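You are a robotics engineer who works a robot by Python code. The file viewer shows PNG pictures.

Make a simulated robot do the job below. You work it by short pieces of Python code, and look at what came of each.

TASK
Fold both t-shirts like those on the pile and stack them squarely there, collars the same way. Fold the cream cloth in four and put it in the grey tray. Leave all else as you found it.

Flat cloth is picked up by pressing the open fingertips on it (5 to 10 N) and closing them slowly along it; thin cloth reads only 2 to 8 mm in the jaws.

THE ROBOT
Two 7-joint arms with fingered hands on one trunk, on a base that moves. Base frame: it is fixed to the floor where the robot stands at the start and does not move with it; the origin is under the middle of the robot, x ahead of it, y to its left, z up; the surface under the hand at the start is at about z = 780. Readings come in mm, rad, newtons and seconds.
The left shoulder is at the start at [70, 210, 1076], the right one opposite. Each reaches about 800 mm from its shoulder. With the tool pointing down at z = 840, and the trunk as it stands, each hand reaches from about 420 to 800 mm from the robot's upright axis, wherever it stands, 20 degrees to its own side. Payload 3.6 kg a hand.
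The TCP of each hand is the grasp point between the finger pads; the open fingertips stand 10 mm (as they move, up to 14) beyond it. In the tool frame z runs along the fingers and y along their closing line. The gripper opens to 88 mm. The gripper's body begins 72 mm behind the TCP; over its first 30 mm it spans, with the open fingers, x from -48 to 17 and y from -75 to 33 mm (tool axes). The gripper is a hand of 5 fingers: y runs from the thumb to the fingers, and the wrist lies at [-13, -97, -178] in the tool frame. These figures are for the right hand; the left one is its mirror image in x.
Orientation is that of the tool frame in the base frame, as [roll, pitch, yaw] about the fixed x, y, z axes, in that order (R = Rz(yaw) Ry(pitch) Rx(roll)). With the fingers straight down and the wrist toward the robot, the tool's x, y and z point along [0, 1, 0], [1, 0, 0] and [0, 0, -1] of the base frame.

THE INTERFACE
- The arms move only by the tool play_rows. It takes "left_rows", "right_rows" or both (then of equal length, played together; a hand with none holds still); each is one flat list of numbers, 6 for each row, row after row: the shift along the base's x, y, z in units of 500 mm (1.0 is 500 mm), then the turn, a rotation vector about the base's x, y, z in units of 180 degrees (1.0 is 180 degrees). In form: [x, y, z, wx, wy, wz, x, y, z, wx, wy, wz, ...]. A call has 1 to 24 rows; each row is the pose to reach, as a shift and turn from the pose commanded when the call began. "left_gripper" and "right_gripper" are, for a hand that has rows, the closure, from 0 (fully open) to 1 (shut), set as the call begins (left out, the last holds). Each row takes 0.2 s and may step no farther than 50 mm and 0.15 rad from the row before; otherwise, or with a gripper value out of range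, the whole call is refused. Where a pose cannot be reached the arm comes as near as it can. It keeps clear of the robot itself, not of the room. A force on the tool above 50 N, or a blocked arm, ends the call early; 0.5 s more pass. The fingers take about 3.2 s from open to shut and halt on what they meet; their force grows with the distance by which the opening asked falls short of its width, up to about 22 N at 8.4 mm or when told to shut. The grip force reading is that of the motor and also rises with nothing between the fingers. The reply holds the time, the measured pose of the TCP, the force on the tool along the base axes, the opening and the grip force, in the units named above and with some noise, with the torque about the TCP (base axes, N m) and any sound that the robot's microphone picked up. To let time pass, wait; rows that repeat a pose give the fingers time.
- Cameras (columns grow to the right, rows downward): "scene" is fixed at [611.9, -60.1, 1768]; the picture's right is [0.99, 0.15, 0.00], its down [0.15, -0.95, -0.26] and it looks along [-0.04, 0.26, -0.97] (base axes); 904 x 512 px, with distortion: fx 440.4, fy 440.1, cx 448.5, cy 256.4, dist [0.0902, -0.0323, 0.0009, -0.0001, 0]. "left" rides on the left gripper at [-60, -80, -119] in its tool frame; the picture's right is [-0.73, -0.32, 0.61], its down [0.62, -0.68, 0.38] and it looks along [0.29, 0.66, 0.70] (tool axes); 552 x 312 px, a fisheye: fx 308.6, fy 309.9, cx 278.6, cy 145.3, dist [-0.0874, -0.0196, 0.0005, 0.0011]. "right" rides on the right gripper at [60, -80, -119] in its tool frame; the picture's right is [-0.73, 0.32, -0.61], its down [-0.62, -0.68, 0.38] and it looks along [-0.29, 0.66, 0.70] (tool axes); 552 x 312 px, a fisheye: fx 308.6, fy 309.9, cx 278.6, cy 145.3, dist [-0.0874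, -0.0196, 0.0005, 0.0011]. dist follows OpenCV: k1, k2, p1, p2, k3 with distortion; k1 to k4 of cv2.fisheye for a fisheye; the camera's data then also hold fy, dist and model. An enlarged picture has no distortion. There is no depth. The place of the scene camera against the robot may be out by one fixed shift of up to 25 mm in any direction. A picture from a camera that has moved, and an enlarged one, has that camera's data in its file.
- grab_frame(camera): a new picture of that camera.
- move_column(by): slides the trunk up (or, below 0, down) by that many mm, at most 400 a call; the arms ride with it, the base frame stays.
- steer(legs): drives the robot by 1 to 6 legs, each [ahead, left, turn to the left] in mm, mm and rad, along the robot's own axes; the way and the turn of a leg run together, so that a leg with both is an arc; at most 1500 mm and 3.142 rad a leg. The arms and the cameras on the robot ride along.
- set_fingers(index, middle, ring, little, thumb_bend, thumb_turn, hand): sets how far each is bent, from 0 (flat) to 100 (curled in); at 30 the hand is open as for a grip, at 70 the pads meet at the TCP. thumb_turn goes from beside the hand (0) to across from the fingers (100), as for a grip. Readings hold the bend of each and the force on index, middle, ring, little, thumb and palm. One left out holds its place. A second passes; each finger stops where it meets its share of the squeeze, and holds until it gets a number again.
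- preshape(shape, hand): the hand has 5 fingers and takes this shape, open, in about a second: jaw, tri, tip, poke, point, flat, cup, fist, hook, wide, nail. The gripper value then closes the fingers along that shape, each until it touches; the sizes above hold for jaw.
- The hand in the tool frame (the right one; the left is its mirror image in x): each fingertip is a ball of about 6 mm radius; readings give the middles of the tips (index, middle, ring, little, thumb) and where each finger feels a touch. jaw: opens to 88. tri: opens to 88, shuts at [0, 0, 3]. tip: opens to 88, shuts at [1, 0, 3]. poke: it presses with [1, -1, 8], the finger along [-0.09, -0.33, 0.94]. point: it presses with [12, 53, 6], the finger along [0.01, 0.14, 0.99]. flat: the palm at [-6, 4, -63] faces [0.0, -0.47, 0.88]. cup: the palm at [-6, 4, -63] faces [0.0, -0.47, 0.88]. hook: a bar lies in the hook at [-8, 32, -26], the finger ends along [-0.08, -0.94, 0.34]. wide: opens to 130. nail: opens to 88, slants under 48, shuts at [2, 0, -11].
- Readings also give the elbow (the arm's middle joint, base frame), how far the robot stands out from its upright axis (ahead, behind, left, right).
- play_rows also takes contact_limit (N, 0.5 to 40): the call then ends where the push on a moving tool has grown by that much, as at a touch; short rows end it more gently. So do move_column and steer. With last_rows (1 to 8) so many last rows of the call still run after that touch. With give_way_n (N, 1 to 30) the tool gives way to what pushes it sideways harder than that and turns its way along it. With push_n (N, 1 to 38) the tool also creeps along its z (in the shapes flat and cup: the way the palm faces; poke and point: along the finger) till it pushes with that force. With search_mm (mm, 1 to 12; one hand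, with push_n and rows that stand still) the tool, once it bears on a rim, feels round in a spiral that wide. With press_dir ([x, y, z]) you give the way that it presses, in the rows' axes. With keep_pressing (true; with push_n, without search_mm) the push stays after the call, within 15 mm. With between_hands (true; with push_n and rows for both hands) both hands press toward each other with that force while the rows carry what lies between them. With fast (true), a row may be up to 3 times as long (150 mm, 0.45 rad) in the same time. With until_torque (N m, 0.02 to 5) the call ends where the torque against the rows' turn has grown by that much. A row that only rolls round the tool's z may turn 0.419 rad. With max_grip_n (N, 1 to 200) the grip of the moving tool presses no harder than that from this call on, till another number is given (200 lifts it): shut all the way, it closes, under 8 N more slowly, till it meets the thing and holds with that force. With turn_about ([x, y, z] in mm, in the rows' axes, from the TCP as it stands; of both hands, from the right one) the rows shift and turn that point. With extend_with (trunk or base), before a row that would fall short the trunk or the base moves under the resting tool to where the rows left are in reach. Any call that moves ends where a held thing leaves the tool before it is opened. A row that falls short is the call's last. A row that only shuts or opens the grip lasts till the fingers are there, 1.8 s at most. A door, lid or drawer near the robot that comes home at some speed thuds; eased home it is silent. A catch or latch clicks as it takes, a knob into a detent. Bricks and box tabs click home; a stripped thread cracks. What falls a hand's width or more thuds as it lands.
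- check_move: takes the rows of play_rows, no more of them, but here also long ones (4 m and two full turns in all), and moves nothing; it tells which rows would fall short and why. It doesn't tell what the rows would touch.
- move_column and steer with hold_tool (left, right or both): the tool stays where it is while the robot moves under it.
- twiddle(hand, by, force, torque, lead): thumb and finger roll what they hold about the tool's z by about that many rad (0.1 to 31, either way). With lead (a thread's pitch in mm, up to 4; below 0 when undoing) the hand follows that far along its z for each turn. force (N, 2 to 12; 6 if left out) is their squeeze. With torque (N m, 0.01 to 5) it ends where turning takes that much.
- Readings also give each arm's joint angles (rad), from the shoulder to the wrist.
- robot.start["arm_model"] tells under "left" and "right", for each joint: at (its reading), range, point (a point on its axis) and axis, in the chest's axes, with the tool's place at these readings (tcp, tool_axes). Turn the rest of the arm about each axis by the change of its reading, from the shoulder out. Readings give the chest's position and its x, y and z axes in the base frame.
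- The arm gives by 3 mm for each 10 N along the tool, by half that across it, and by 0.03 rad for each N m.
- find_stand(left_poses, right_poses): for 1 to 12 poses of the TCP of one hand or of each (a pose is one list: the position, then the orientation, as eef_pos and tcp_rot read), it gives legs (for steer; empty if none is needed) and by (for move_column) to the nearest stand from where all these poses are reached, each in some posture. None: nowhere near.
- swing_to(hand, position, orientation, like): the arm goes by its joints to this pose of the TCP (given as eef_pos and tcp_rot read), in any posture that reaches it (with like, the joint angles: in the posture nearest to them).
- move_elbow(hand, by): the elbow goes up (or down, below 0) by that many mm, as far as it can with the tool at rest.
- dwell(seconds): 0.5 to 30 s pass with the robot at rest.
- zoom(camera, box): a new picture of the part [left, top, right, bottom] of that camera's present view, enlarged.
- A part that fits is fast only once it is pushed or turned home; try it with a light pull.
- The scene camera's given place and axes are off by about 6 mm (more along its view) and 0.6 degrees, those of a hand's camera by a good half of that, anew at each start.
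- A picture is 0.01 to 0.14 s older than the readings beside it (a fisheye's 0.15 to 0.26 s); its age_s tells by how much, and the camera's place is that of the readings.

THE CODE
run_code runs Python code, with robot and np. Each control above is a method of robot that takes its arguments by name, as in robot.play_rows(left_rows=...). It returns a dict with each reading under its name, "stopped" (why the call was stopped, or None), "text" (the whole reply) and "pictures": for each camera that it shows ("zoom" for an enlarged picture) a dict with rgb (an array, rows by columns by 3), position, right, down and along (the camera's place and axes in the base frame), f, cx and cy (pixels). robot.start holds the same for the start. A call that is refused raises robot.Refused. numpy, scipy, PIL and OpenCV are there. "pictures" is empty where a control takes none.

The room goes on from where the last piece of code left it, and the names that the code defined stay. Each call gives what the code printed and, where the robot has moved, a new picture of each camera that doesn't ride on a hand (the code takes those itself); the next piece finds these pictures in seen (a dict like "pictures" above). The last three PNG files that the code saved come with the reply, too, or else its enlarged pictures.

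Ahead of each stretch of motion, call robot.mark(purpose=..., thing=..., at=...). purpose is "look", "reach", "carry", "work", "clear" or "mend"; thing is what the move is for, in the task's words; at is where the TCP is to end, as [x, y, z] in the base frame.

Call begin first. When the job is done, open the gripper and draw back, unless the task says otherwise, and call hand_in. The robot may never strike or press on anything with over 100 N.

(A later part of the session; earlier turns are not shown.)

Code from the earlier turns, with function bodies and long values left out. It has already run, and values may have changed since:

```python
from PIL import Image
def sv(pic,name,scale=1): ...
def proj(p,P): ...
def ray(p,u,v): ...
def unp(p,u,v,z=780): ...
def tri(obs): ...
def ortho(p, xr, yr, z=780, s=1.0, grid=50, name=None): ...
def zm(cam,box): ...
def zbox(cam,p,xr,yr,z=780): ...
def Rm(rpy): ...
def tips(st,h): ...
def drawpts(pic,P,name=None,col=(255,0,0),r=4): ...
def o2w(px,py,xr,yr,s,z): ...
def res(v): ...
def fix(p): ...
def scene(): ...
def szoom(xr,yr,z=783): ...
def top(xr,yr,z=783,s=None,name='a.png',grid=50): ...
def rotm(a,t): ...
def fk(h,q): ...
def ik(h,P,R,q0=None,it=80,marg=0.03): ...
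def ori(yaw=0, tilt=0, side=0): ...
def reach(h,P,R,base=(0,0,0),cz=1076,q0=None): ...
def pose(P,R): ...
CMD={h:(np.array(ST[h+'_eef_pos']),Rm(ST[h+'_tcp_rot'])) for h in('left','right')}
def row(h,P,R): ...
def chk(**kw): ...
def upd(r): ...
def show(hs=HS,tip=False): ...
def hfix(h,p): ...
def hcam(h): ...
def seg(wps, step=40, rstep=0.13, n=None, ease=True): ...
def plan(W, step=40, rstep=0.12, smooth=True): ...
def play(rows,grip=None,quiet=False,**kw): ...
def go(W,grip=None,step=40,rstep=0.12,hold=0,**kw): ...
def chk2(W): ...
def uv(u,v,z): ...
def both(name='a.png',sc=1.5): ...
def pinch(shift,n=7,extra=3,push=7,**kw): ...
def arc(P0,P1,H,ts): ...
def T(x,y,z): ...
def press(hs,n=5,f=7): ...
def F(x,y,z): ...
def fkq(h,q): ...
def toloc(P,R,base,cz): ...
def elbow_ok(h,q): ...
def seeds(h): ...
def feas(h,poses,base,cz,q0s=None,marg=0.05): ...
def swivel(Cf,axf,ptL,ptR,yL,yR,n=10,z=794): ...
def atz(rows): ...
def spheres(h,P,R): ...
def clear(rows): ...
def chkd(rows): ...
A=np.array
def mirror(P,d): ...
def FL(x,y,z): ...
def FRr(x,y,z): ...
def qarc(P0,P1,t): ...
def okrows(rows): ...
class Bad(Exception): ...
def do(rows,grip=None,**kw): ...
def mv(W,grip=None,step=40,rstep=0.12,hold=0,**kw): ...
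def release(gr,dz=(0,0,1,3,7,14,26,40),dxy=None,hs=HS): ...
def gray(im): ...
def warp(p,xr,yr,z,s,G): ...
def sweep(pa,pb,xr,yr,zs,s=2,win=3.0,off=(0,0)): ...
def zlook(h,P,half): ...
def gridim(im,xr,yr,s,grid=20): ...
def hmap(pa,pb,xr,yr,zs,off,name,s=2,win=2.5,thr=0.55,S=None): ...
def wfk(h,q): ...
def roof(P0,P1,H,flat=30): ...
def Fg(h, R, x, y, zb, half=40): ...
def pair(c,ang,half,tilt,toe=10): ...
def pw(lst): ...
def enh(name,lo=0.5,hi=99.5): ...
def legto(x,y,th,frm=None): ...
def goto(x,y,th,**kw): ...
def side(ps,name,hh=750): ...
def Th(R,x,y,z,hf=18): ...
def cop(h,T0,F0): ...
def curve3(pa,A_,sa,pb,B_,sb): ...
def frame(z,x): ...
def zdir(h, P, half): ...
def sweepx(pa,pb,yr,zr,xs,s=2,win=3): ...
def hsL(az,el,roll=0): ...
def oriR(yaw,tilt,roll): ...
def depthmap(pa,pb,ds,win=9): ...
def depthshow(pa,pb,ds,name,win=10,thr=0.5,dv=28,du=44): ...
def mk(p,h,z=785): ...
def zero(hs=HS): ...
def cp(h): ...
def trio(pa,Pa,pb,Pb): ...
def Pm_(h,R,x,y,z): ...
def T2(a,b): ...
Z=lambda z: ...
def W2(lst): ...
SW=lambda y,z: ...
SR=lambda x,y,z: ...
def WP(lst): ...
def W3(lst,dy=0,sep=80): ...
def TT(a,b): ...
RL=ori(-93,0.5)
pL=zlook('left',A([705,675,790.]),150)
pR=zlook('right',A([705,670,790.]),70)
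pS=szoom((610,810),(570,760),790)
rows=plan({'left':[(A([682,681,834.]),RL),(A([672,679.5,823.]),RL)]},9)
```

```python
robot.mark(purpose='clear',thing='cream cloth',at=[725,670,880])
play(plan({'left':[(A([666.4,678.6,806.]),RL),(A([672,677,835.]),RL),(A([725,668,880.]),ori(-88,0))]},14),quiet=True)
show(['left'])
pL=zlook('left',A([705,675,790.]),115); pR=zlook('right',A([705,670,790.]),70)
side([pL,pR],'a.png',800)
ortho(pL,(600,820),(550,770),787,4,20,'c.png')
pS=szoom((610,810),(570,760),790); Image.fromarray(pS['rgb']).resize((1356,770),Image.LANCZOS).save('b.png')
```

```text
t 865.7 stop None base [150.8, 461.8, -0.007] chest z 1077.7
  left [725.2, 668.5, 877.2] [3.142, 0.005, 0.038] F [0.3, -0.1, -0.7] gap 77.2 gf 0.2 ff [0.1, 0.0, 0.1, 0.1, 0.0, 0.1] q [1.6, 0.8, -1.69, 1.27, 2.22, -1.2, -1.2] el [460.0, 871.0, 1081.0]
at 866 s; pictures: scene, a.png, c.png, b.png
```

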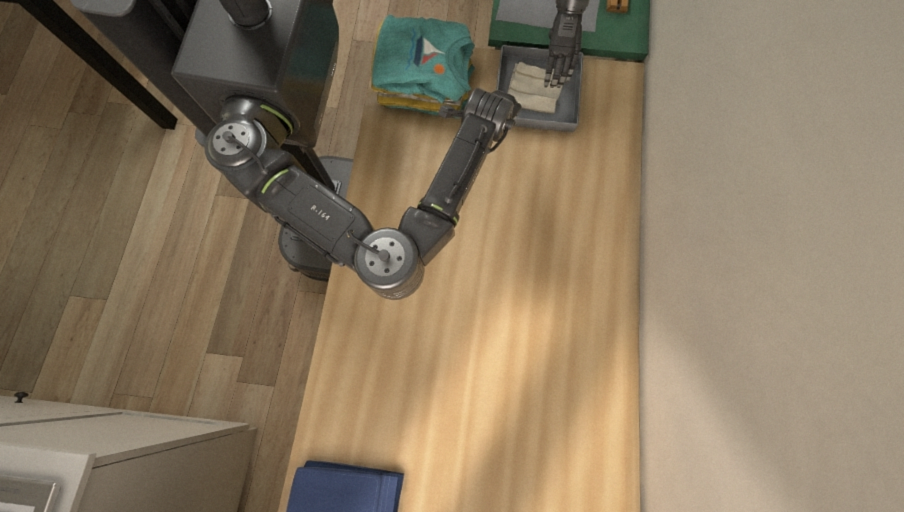

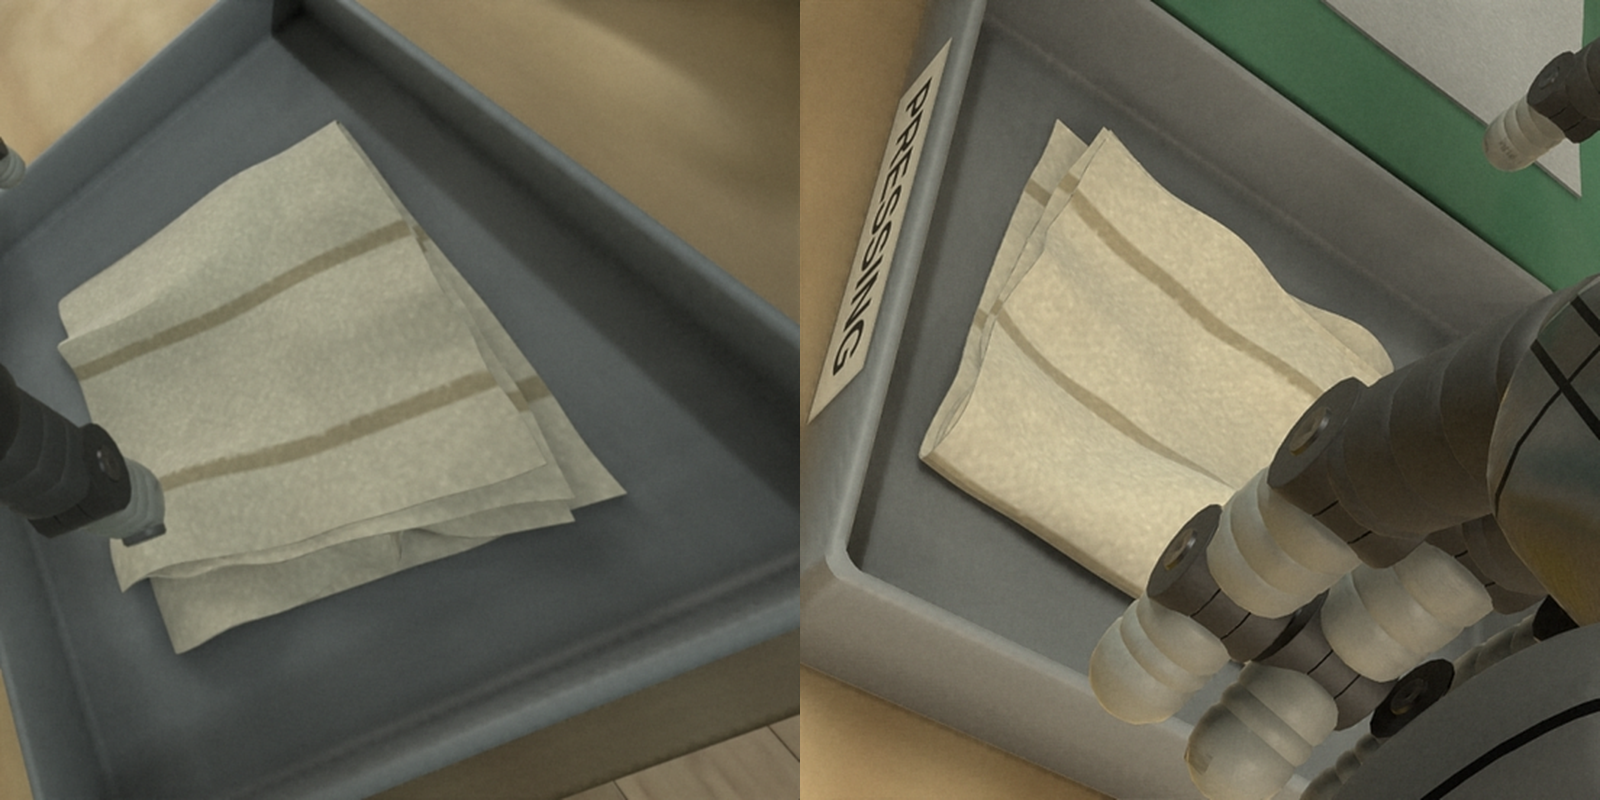

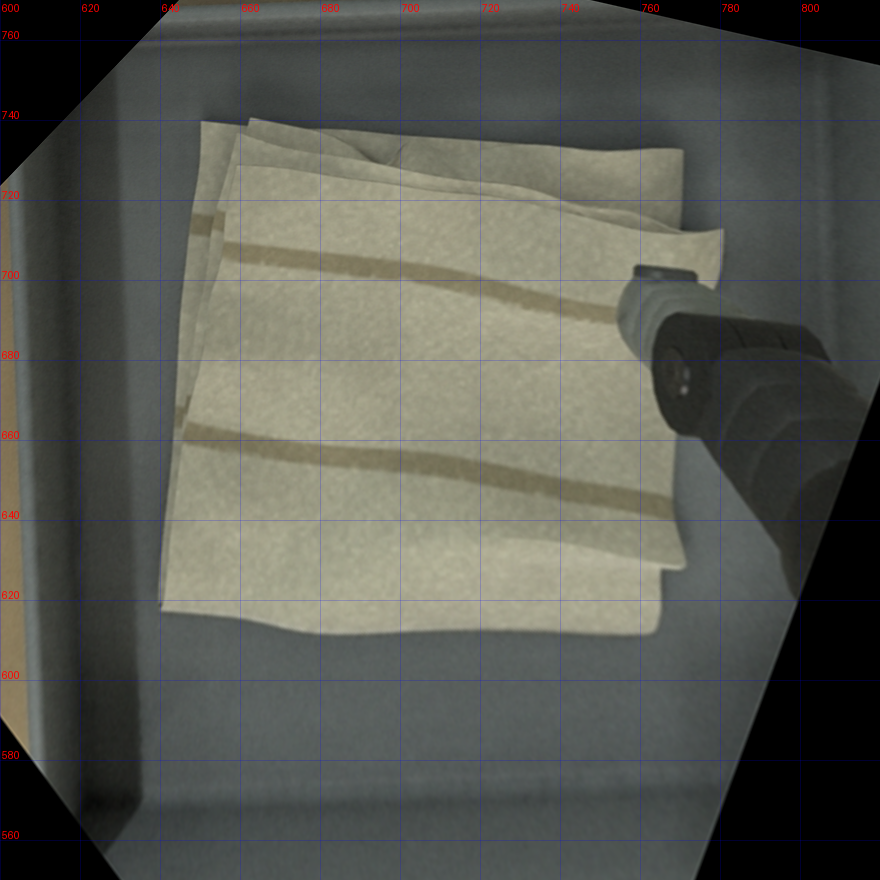

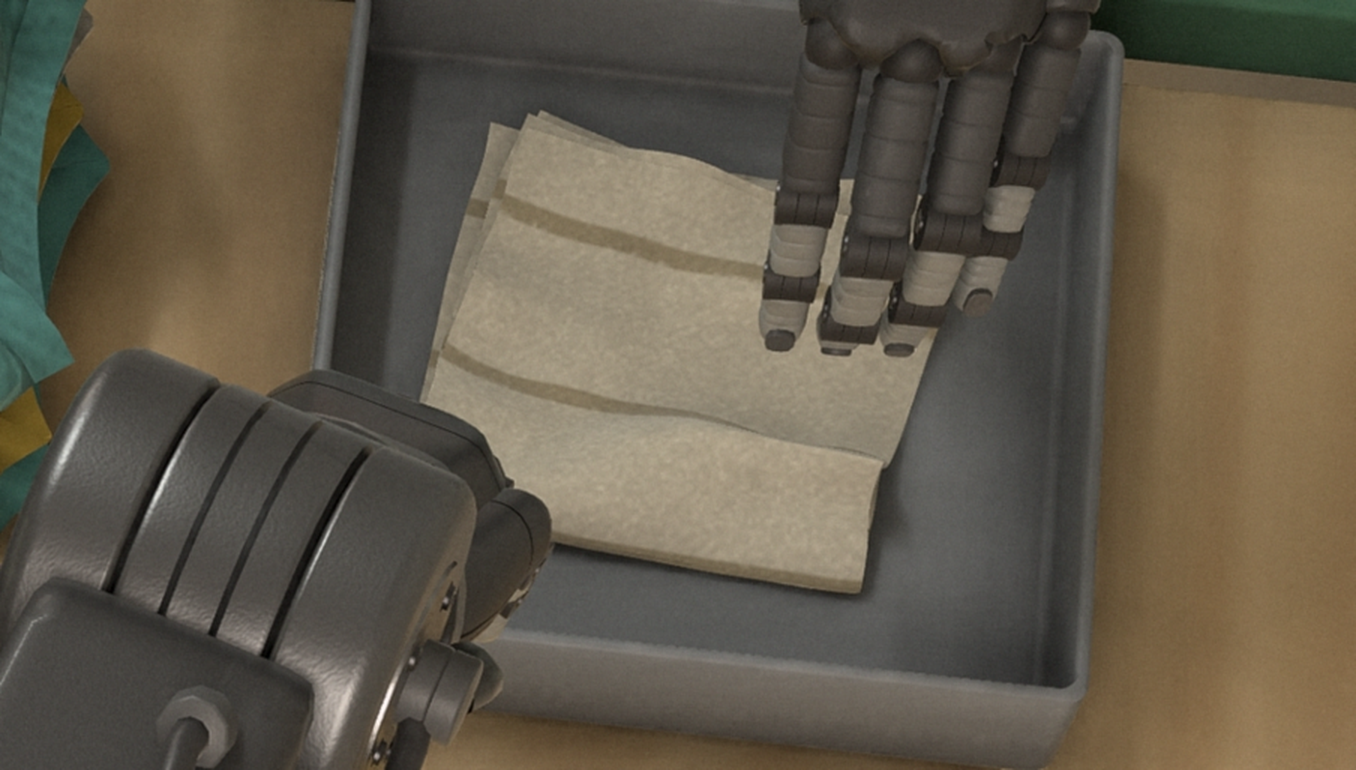

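```python
k=552/800
def TS(a,b): X,e=tri([(pL,a[0]*k,a[1]*k),(pS,b[0]/1.5,b[1]/1.5)]); return X.round(0).tolist(),round(e[0],1)
print('bottom corner',TS((626,492),(490,123)),'top corner',TS((546,463),(528,115)),'L2',TS((574,521),(541,111)))
print('nose far',TS((60,303),(860,590)),'crest',TS((72,338),(882,461)),TS((58,346),(882,461)),'valley',TS((58,346),(889,466)))
ortho(pS,(600,820),(550,770),787,4,20,'c.png')
p=zlook('left',A([765,650,790.]),45); Image.fromarray(p['rgb']).resize((800,800),Image.LANCZOS).save('a.png')
```

```text
bottom corner ([650.0, 740.0, 783.0], 0.1) top corner ([659.0, 730.0, 800.0], 0.4) L2 ([663.0, 741.0, 789.0], 0.0)
nose far ([762.0, 612.0, 786.0], 1.5) crest ([758.0, 638.0, 802.0], 1.6) ([761.0, 638.0, 804.0], 1.3) valley ([762.0, 637.0, 803.0], 0.6)
at 866 s; pictures: c.png, a.png
```

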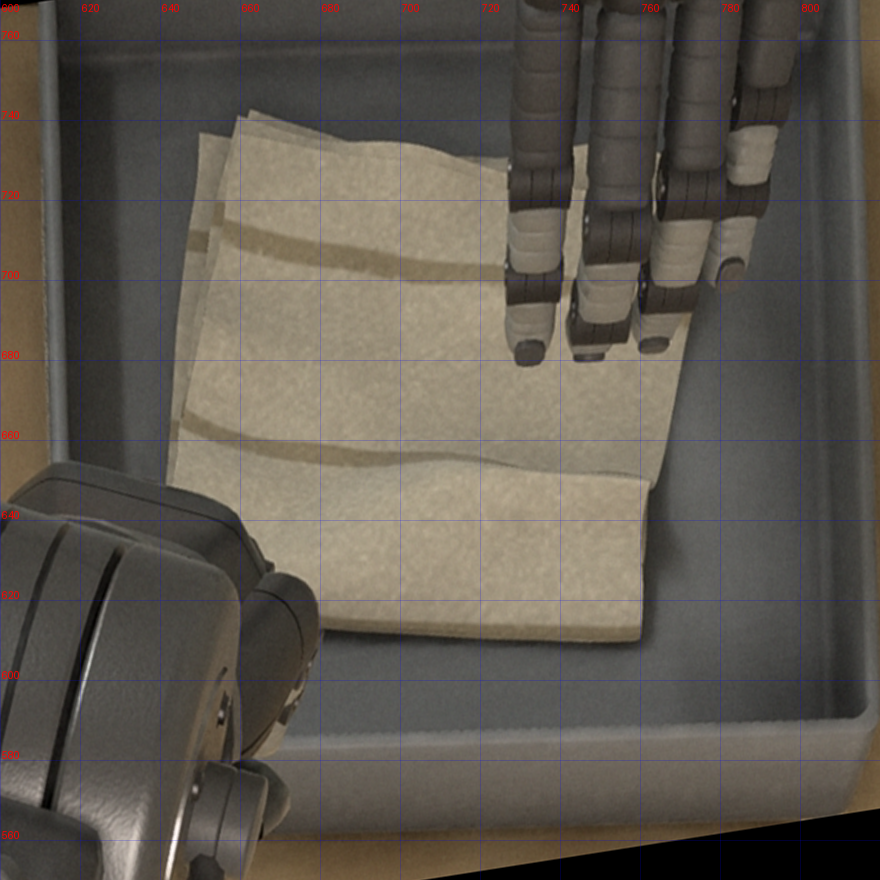

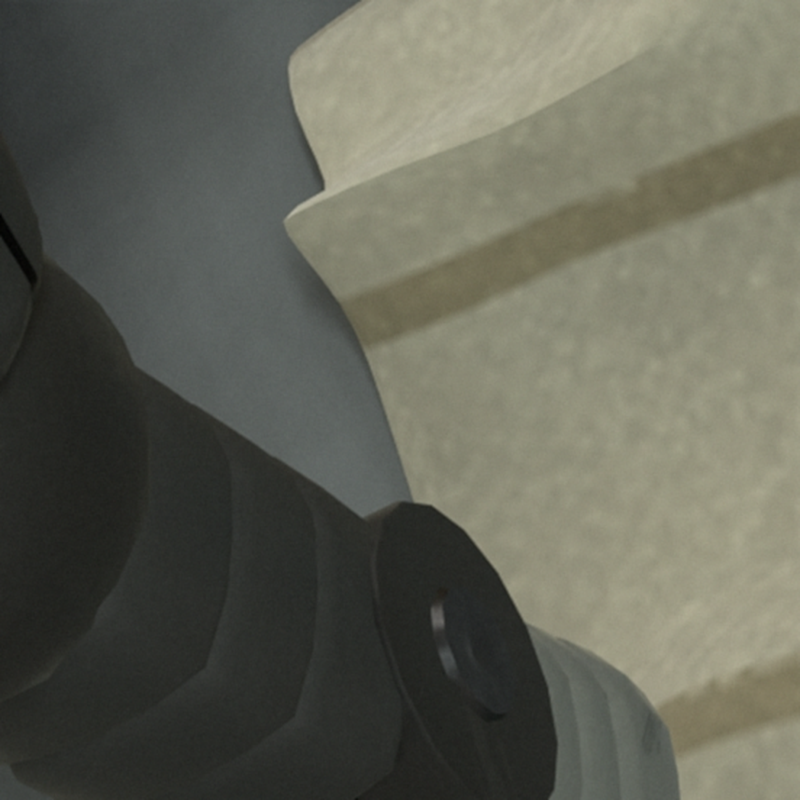

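```python
robot.mark(purpose='work',thing='cream cloth',at=[746,688,801])
RL=ori(-94,-8)
G=lambda y,z:Fg('left',RL,745,y,z,45)
rows=plan({'left':[G(637,825),G(639,805)]},14); chkd(rows); play(rows,quiet=True)
play({'left':[G(640,800),G(641.5,796),G(643,792.5),G(644,789.5)]},quiet=True)
press(['left'],5,6)
show(['left'],tip=True)
side([zlook('left',A([720,675,790.]),140)],'a.png',800)
robot.mark(purpose='clear',thing='cream cloth',at=[745,680,885])
p=CMD['left'][0].copy()
play(plan({'left':[(p+Z(12),RL),(p+A([0,0,45]),RL),(A([755,690,900.]),ori(-88,0))]},15),quiet=True)
pL=zlook('left',A([705,675,790.]),100)
ortho(pL,(600,820),(550,770),787,4,20,'c.png')
pS=szoom((610,810),(570,760),790); Image.fromarray(pS['rgb']).resize((1356,770),Image.LANCZOS).save('b.png')
```

```text
every row is in reach
rows 5 clear (np.float64(135.5), 0)
t 869.8 stop None base [150.8, 461.9, -0.007] chest z 1078.7
  left [746.5, 688.5, 801.1] [-3.005, 0.0, -0.07] F [-0.5, 0.6, 4.9] gap 77.0 gf 0.0 ff [0.0, 0.0, 0.1, 0.0, 0.0, 0.0] q [1.49, 0.65, -1.74, 1.02, 2.14, -1.23, -1.42] el [485.0, 835.0, 1053.0]
    tips [[738.2, 645.1, 791.4], [752.7, 643.7, 792.4], [766.5, 641.0, 795.1], [778.5, 639.5, 810.0], [749.6, 734.4, 805.1]]
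at 872 s; pictures: scene, a.png, c.png, b.png
```

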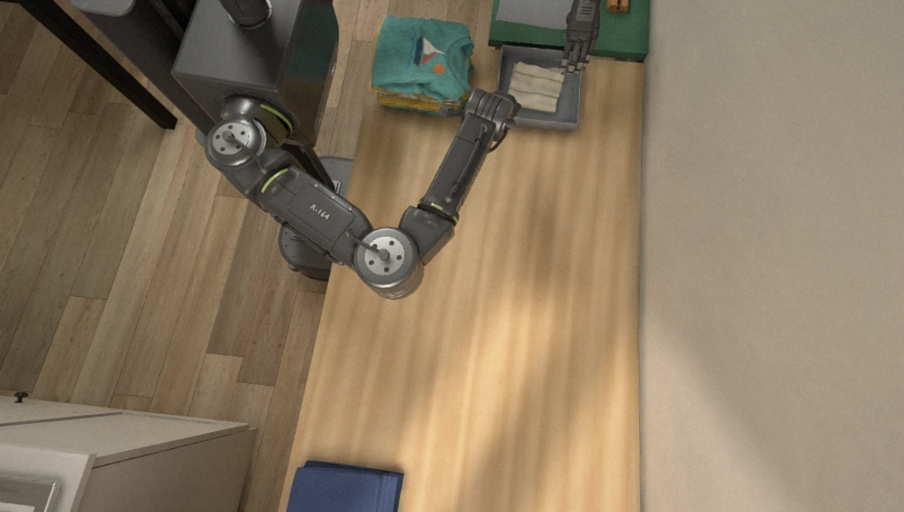

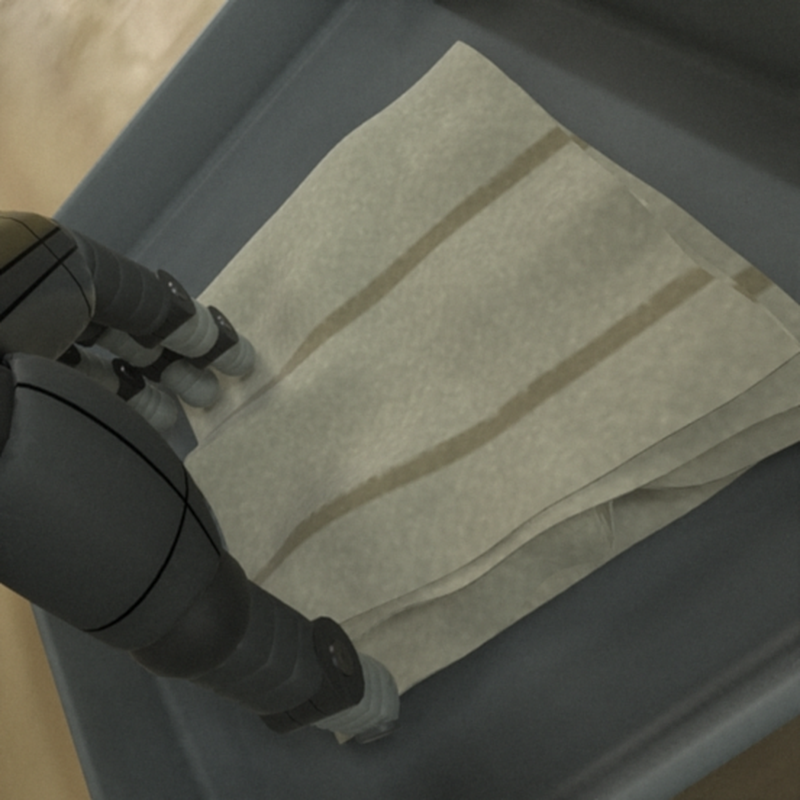

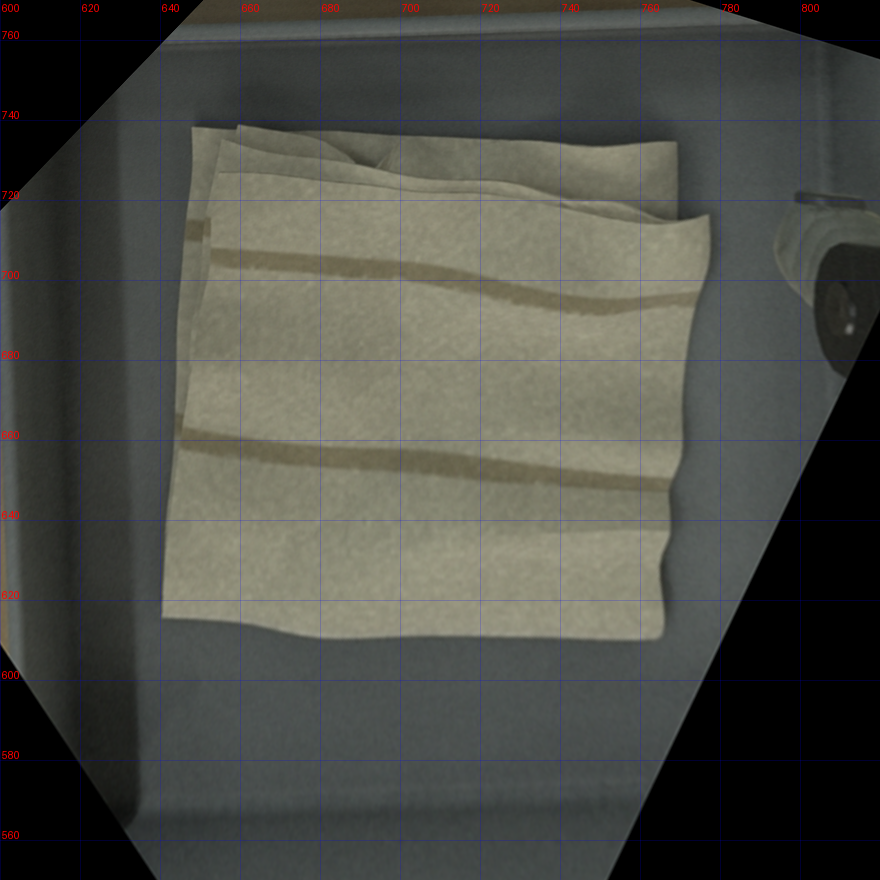

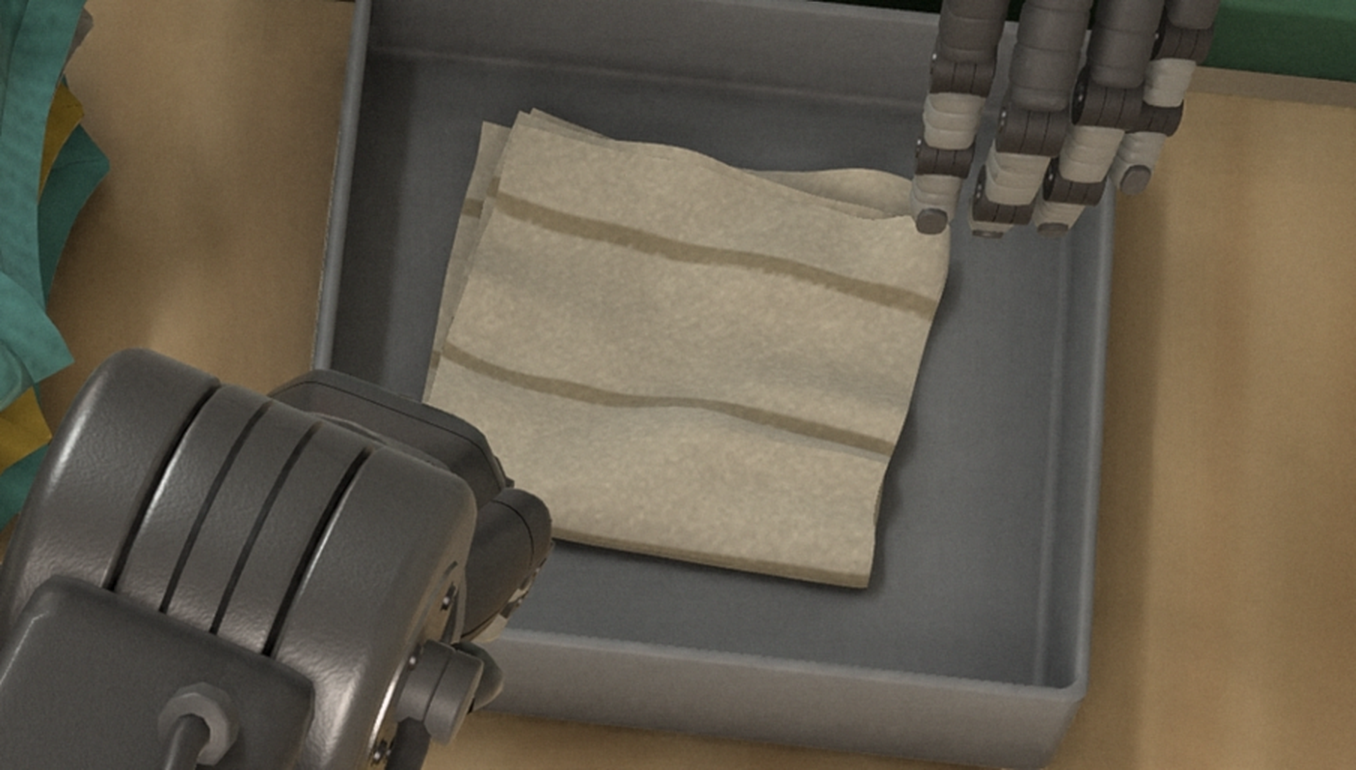

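```python
robot.mark(purpose='clear',thing='cream cloth',at=[620,800,1060])
W={'left':[(A([735,715,970.]),ori(-78,0)),(A([620,800,1060.]),ori(-45,10))],'right':[(A([605,430,950.]),ori(66,0)),(A([560,250,1010.]),ori(35,10))]}
rows=plan(W,35); chkd(rows)
do(rows,grip={'left':0,'right':0})
show()
pS=szoom((300,830),(520,790),840); Image.fromarray(pS['rgb']).resize((1582,898),Image.LANCZOS).save('a.png')
s0=robot.start['pictures']['scene']['rgb']; s1=robot.grab_frame(camera='scene')['pictures']['scene']['rgb']
Image.fromarray(np.vstack([s0,s1])).save('b.png')
L,Rr=both('c.png',1.6)
```

```text
every row is in reach
rows 8 clear (np.float64(175.7), 0)
t 875.0 stop None base [150.8, 461.8, -0.007] chest z 1077.7
  left [618.4, 800.8, 1060.3] [2.965, -0.002, 0.786] F [0.1, 0.3, -1.1] gap 87.0 gf 0.0 ff [0.1, 0.2, 0.1, 0.0, 0.1, 0.0] q [1.99, 1.48, -1.56, 1.83, 2.03, -1.2, -0.39] el [279.0, 975.0, 1101.0]
  right [559.4, 250.1, 1010.2] [2.965, 0.005, 2.184] F [-0.6, -0.1, 1.1] gap 80.9 gf 0.0 ff [0.1, 0.0, 0.1, 0.0, 0.0, 0.0] q [1.84, 1.46, -1.47, 2.41, 1.56, -1.02, 0.41] el [279.0, -51.0, 1097.0]
at 880 s; pictures: scene, a.png, b.png, c.png
```

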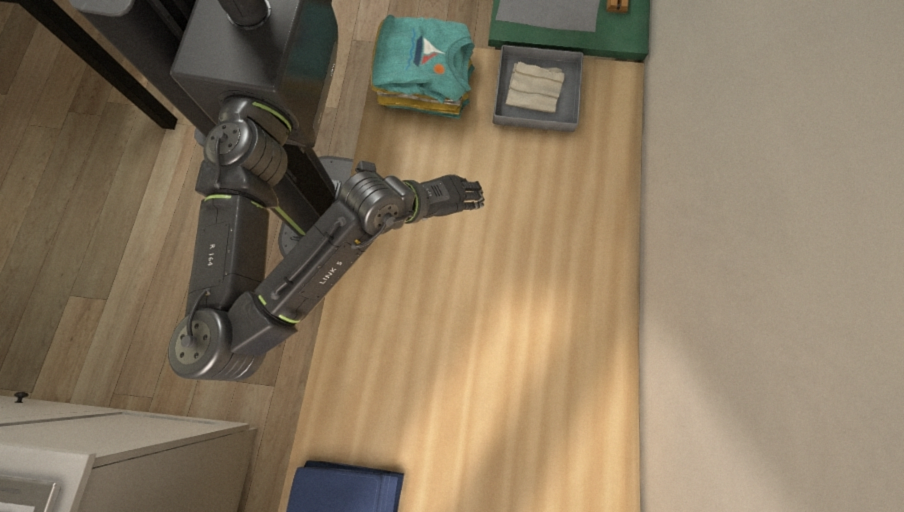

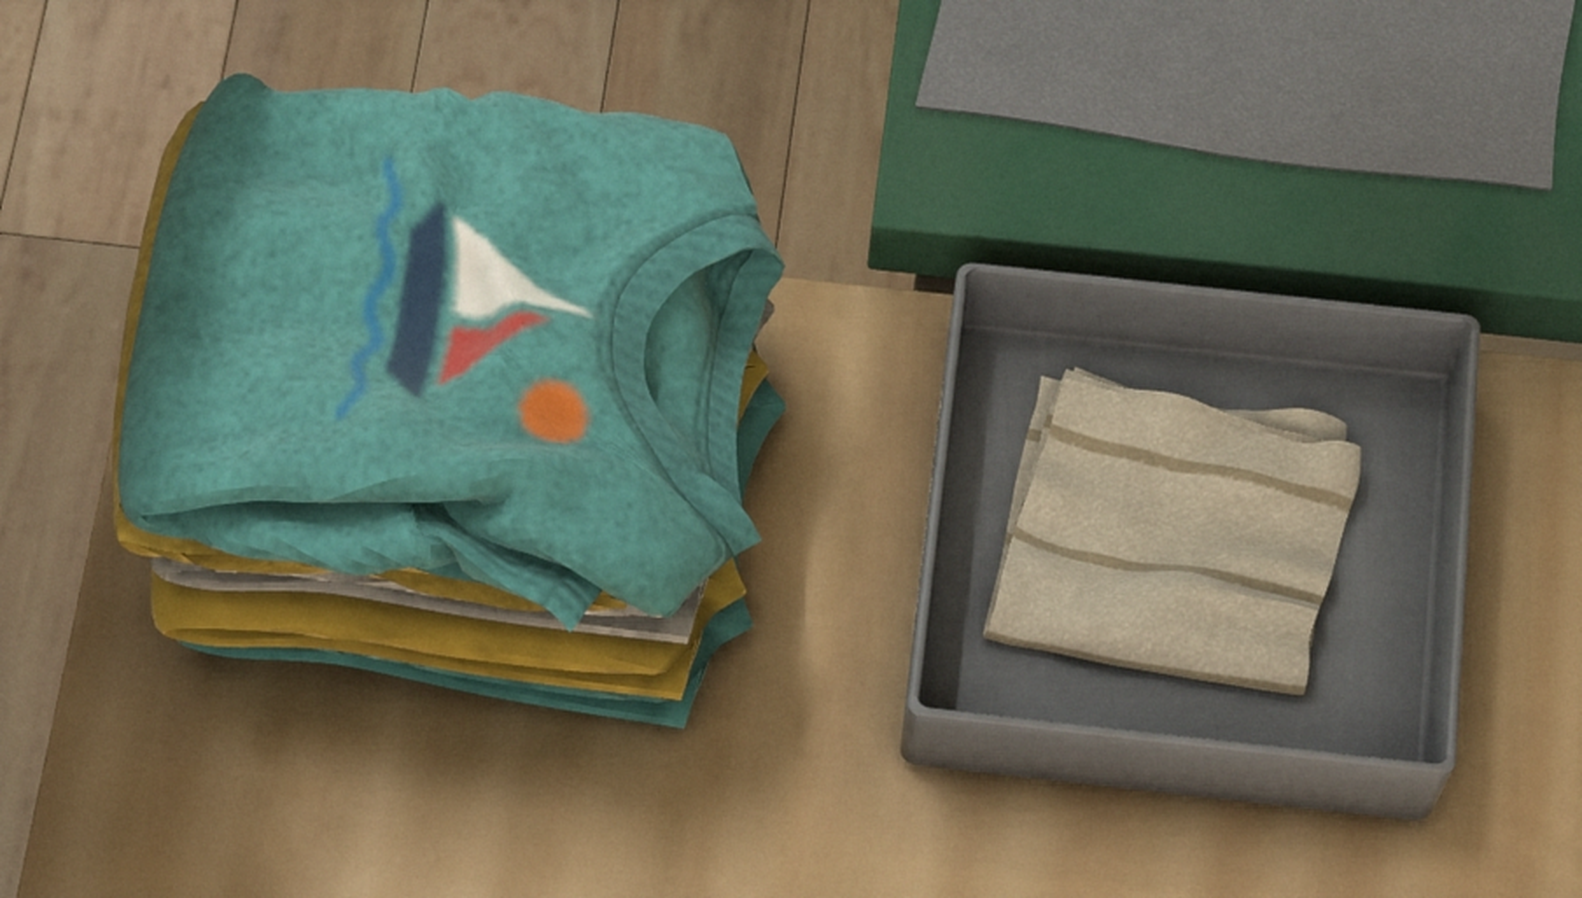

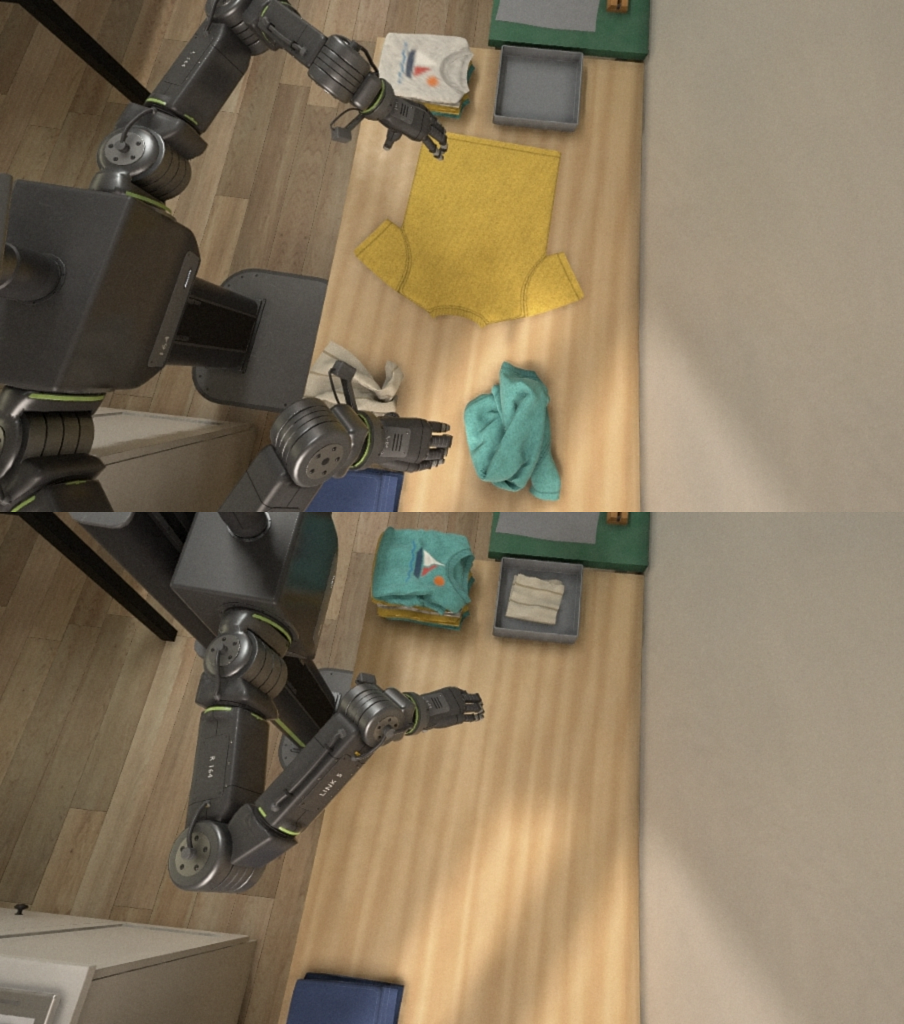

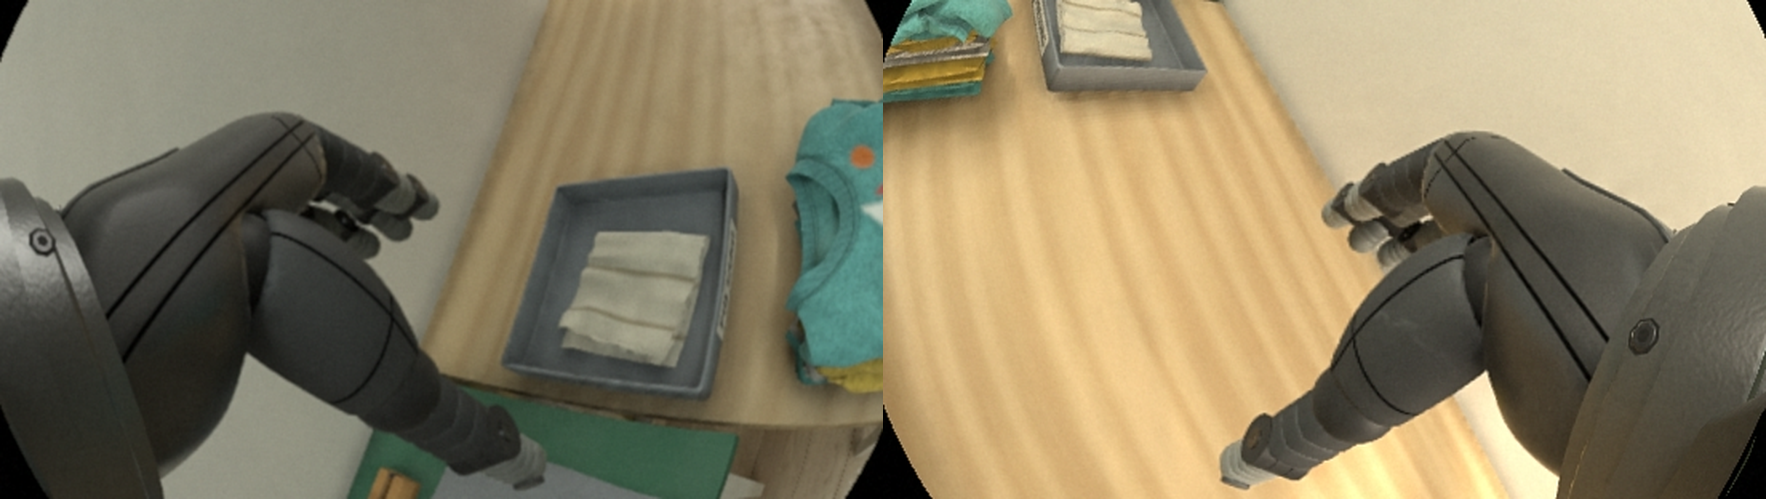

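Request:
hand_in()

```text
Handed in.
```

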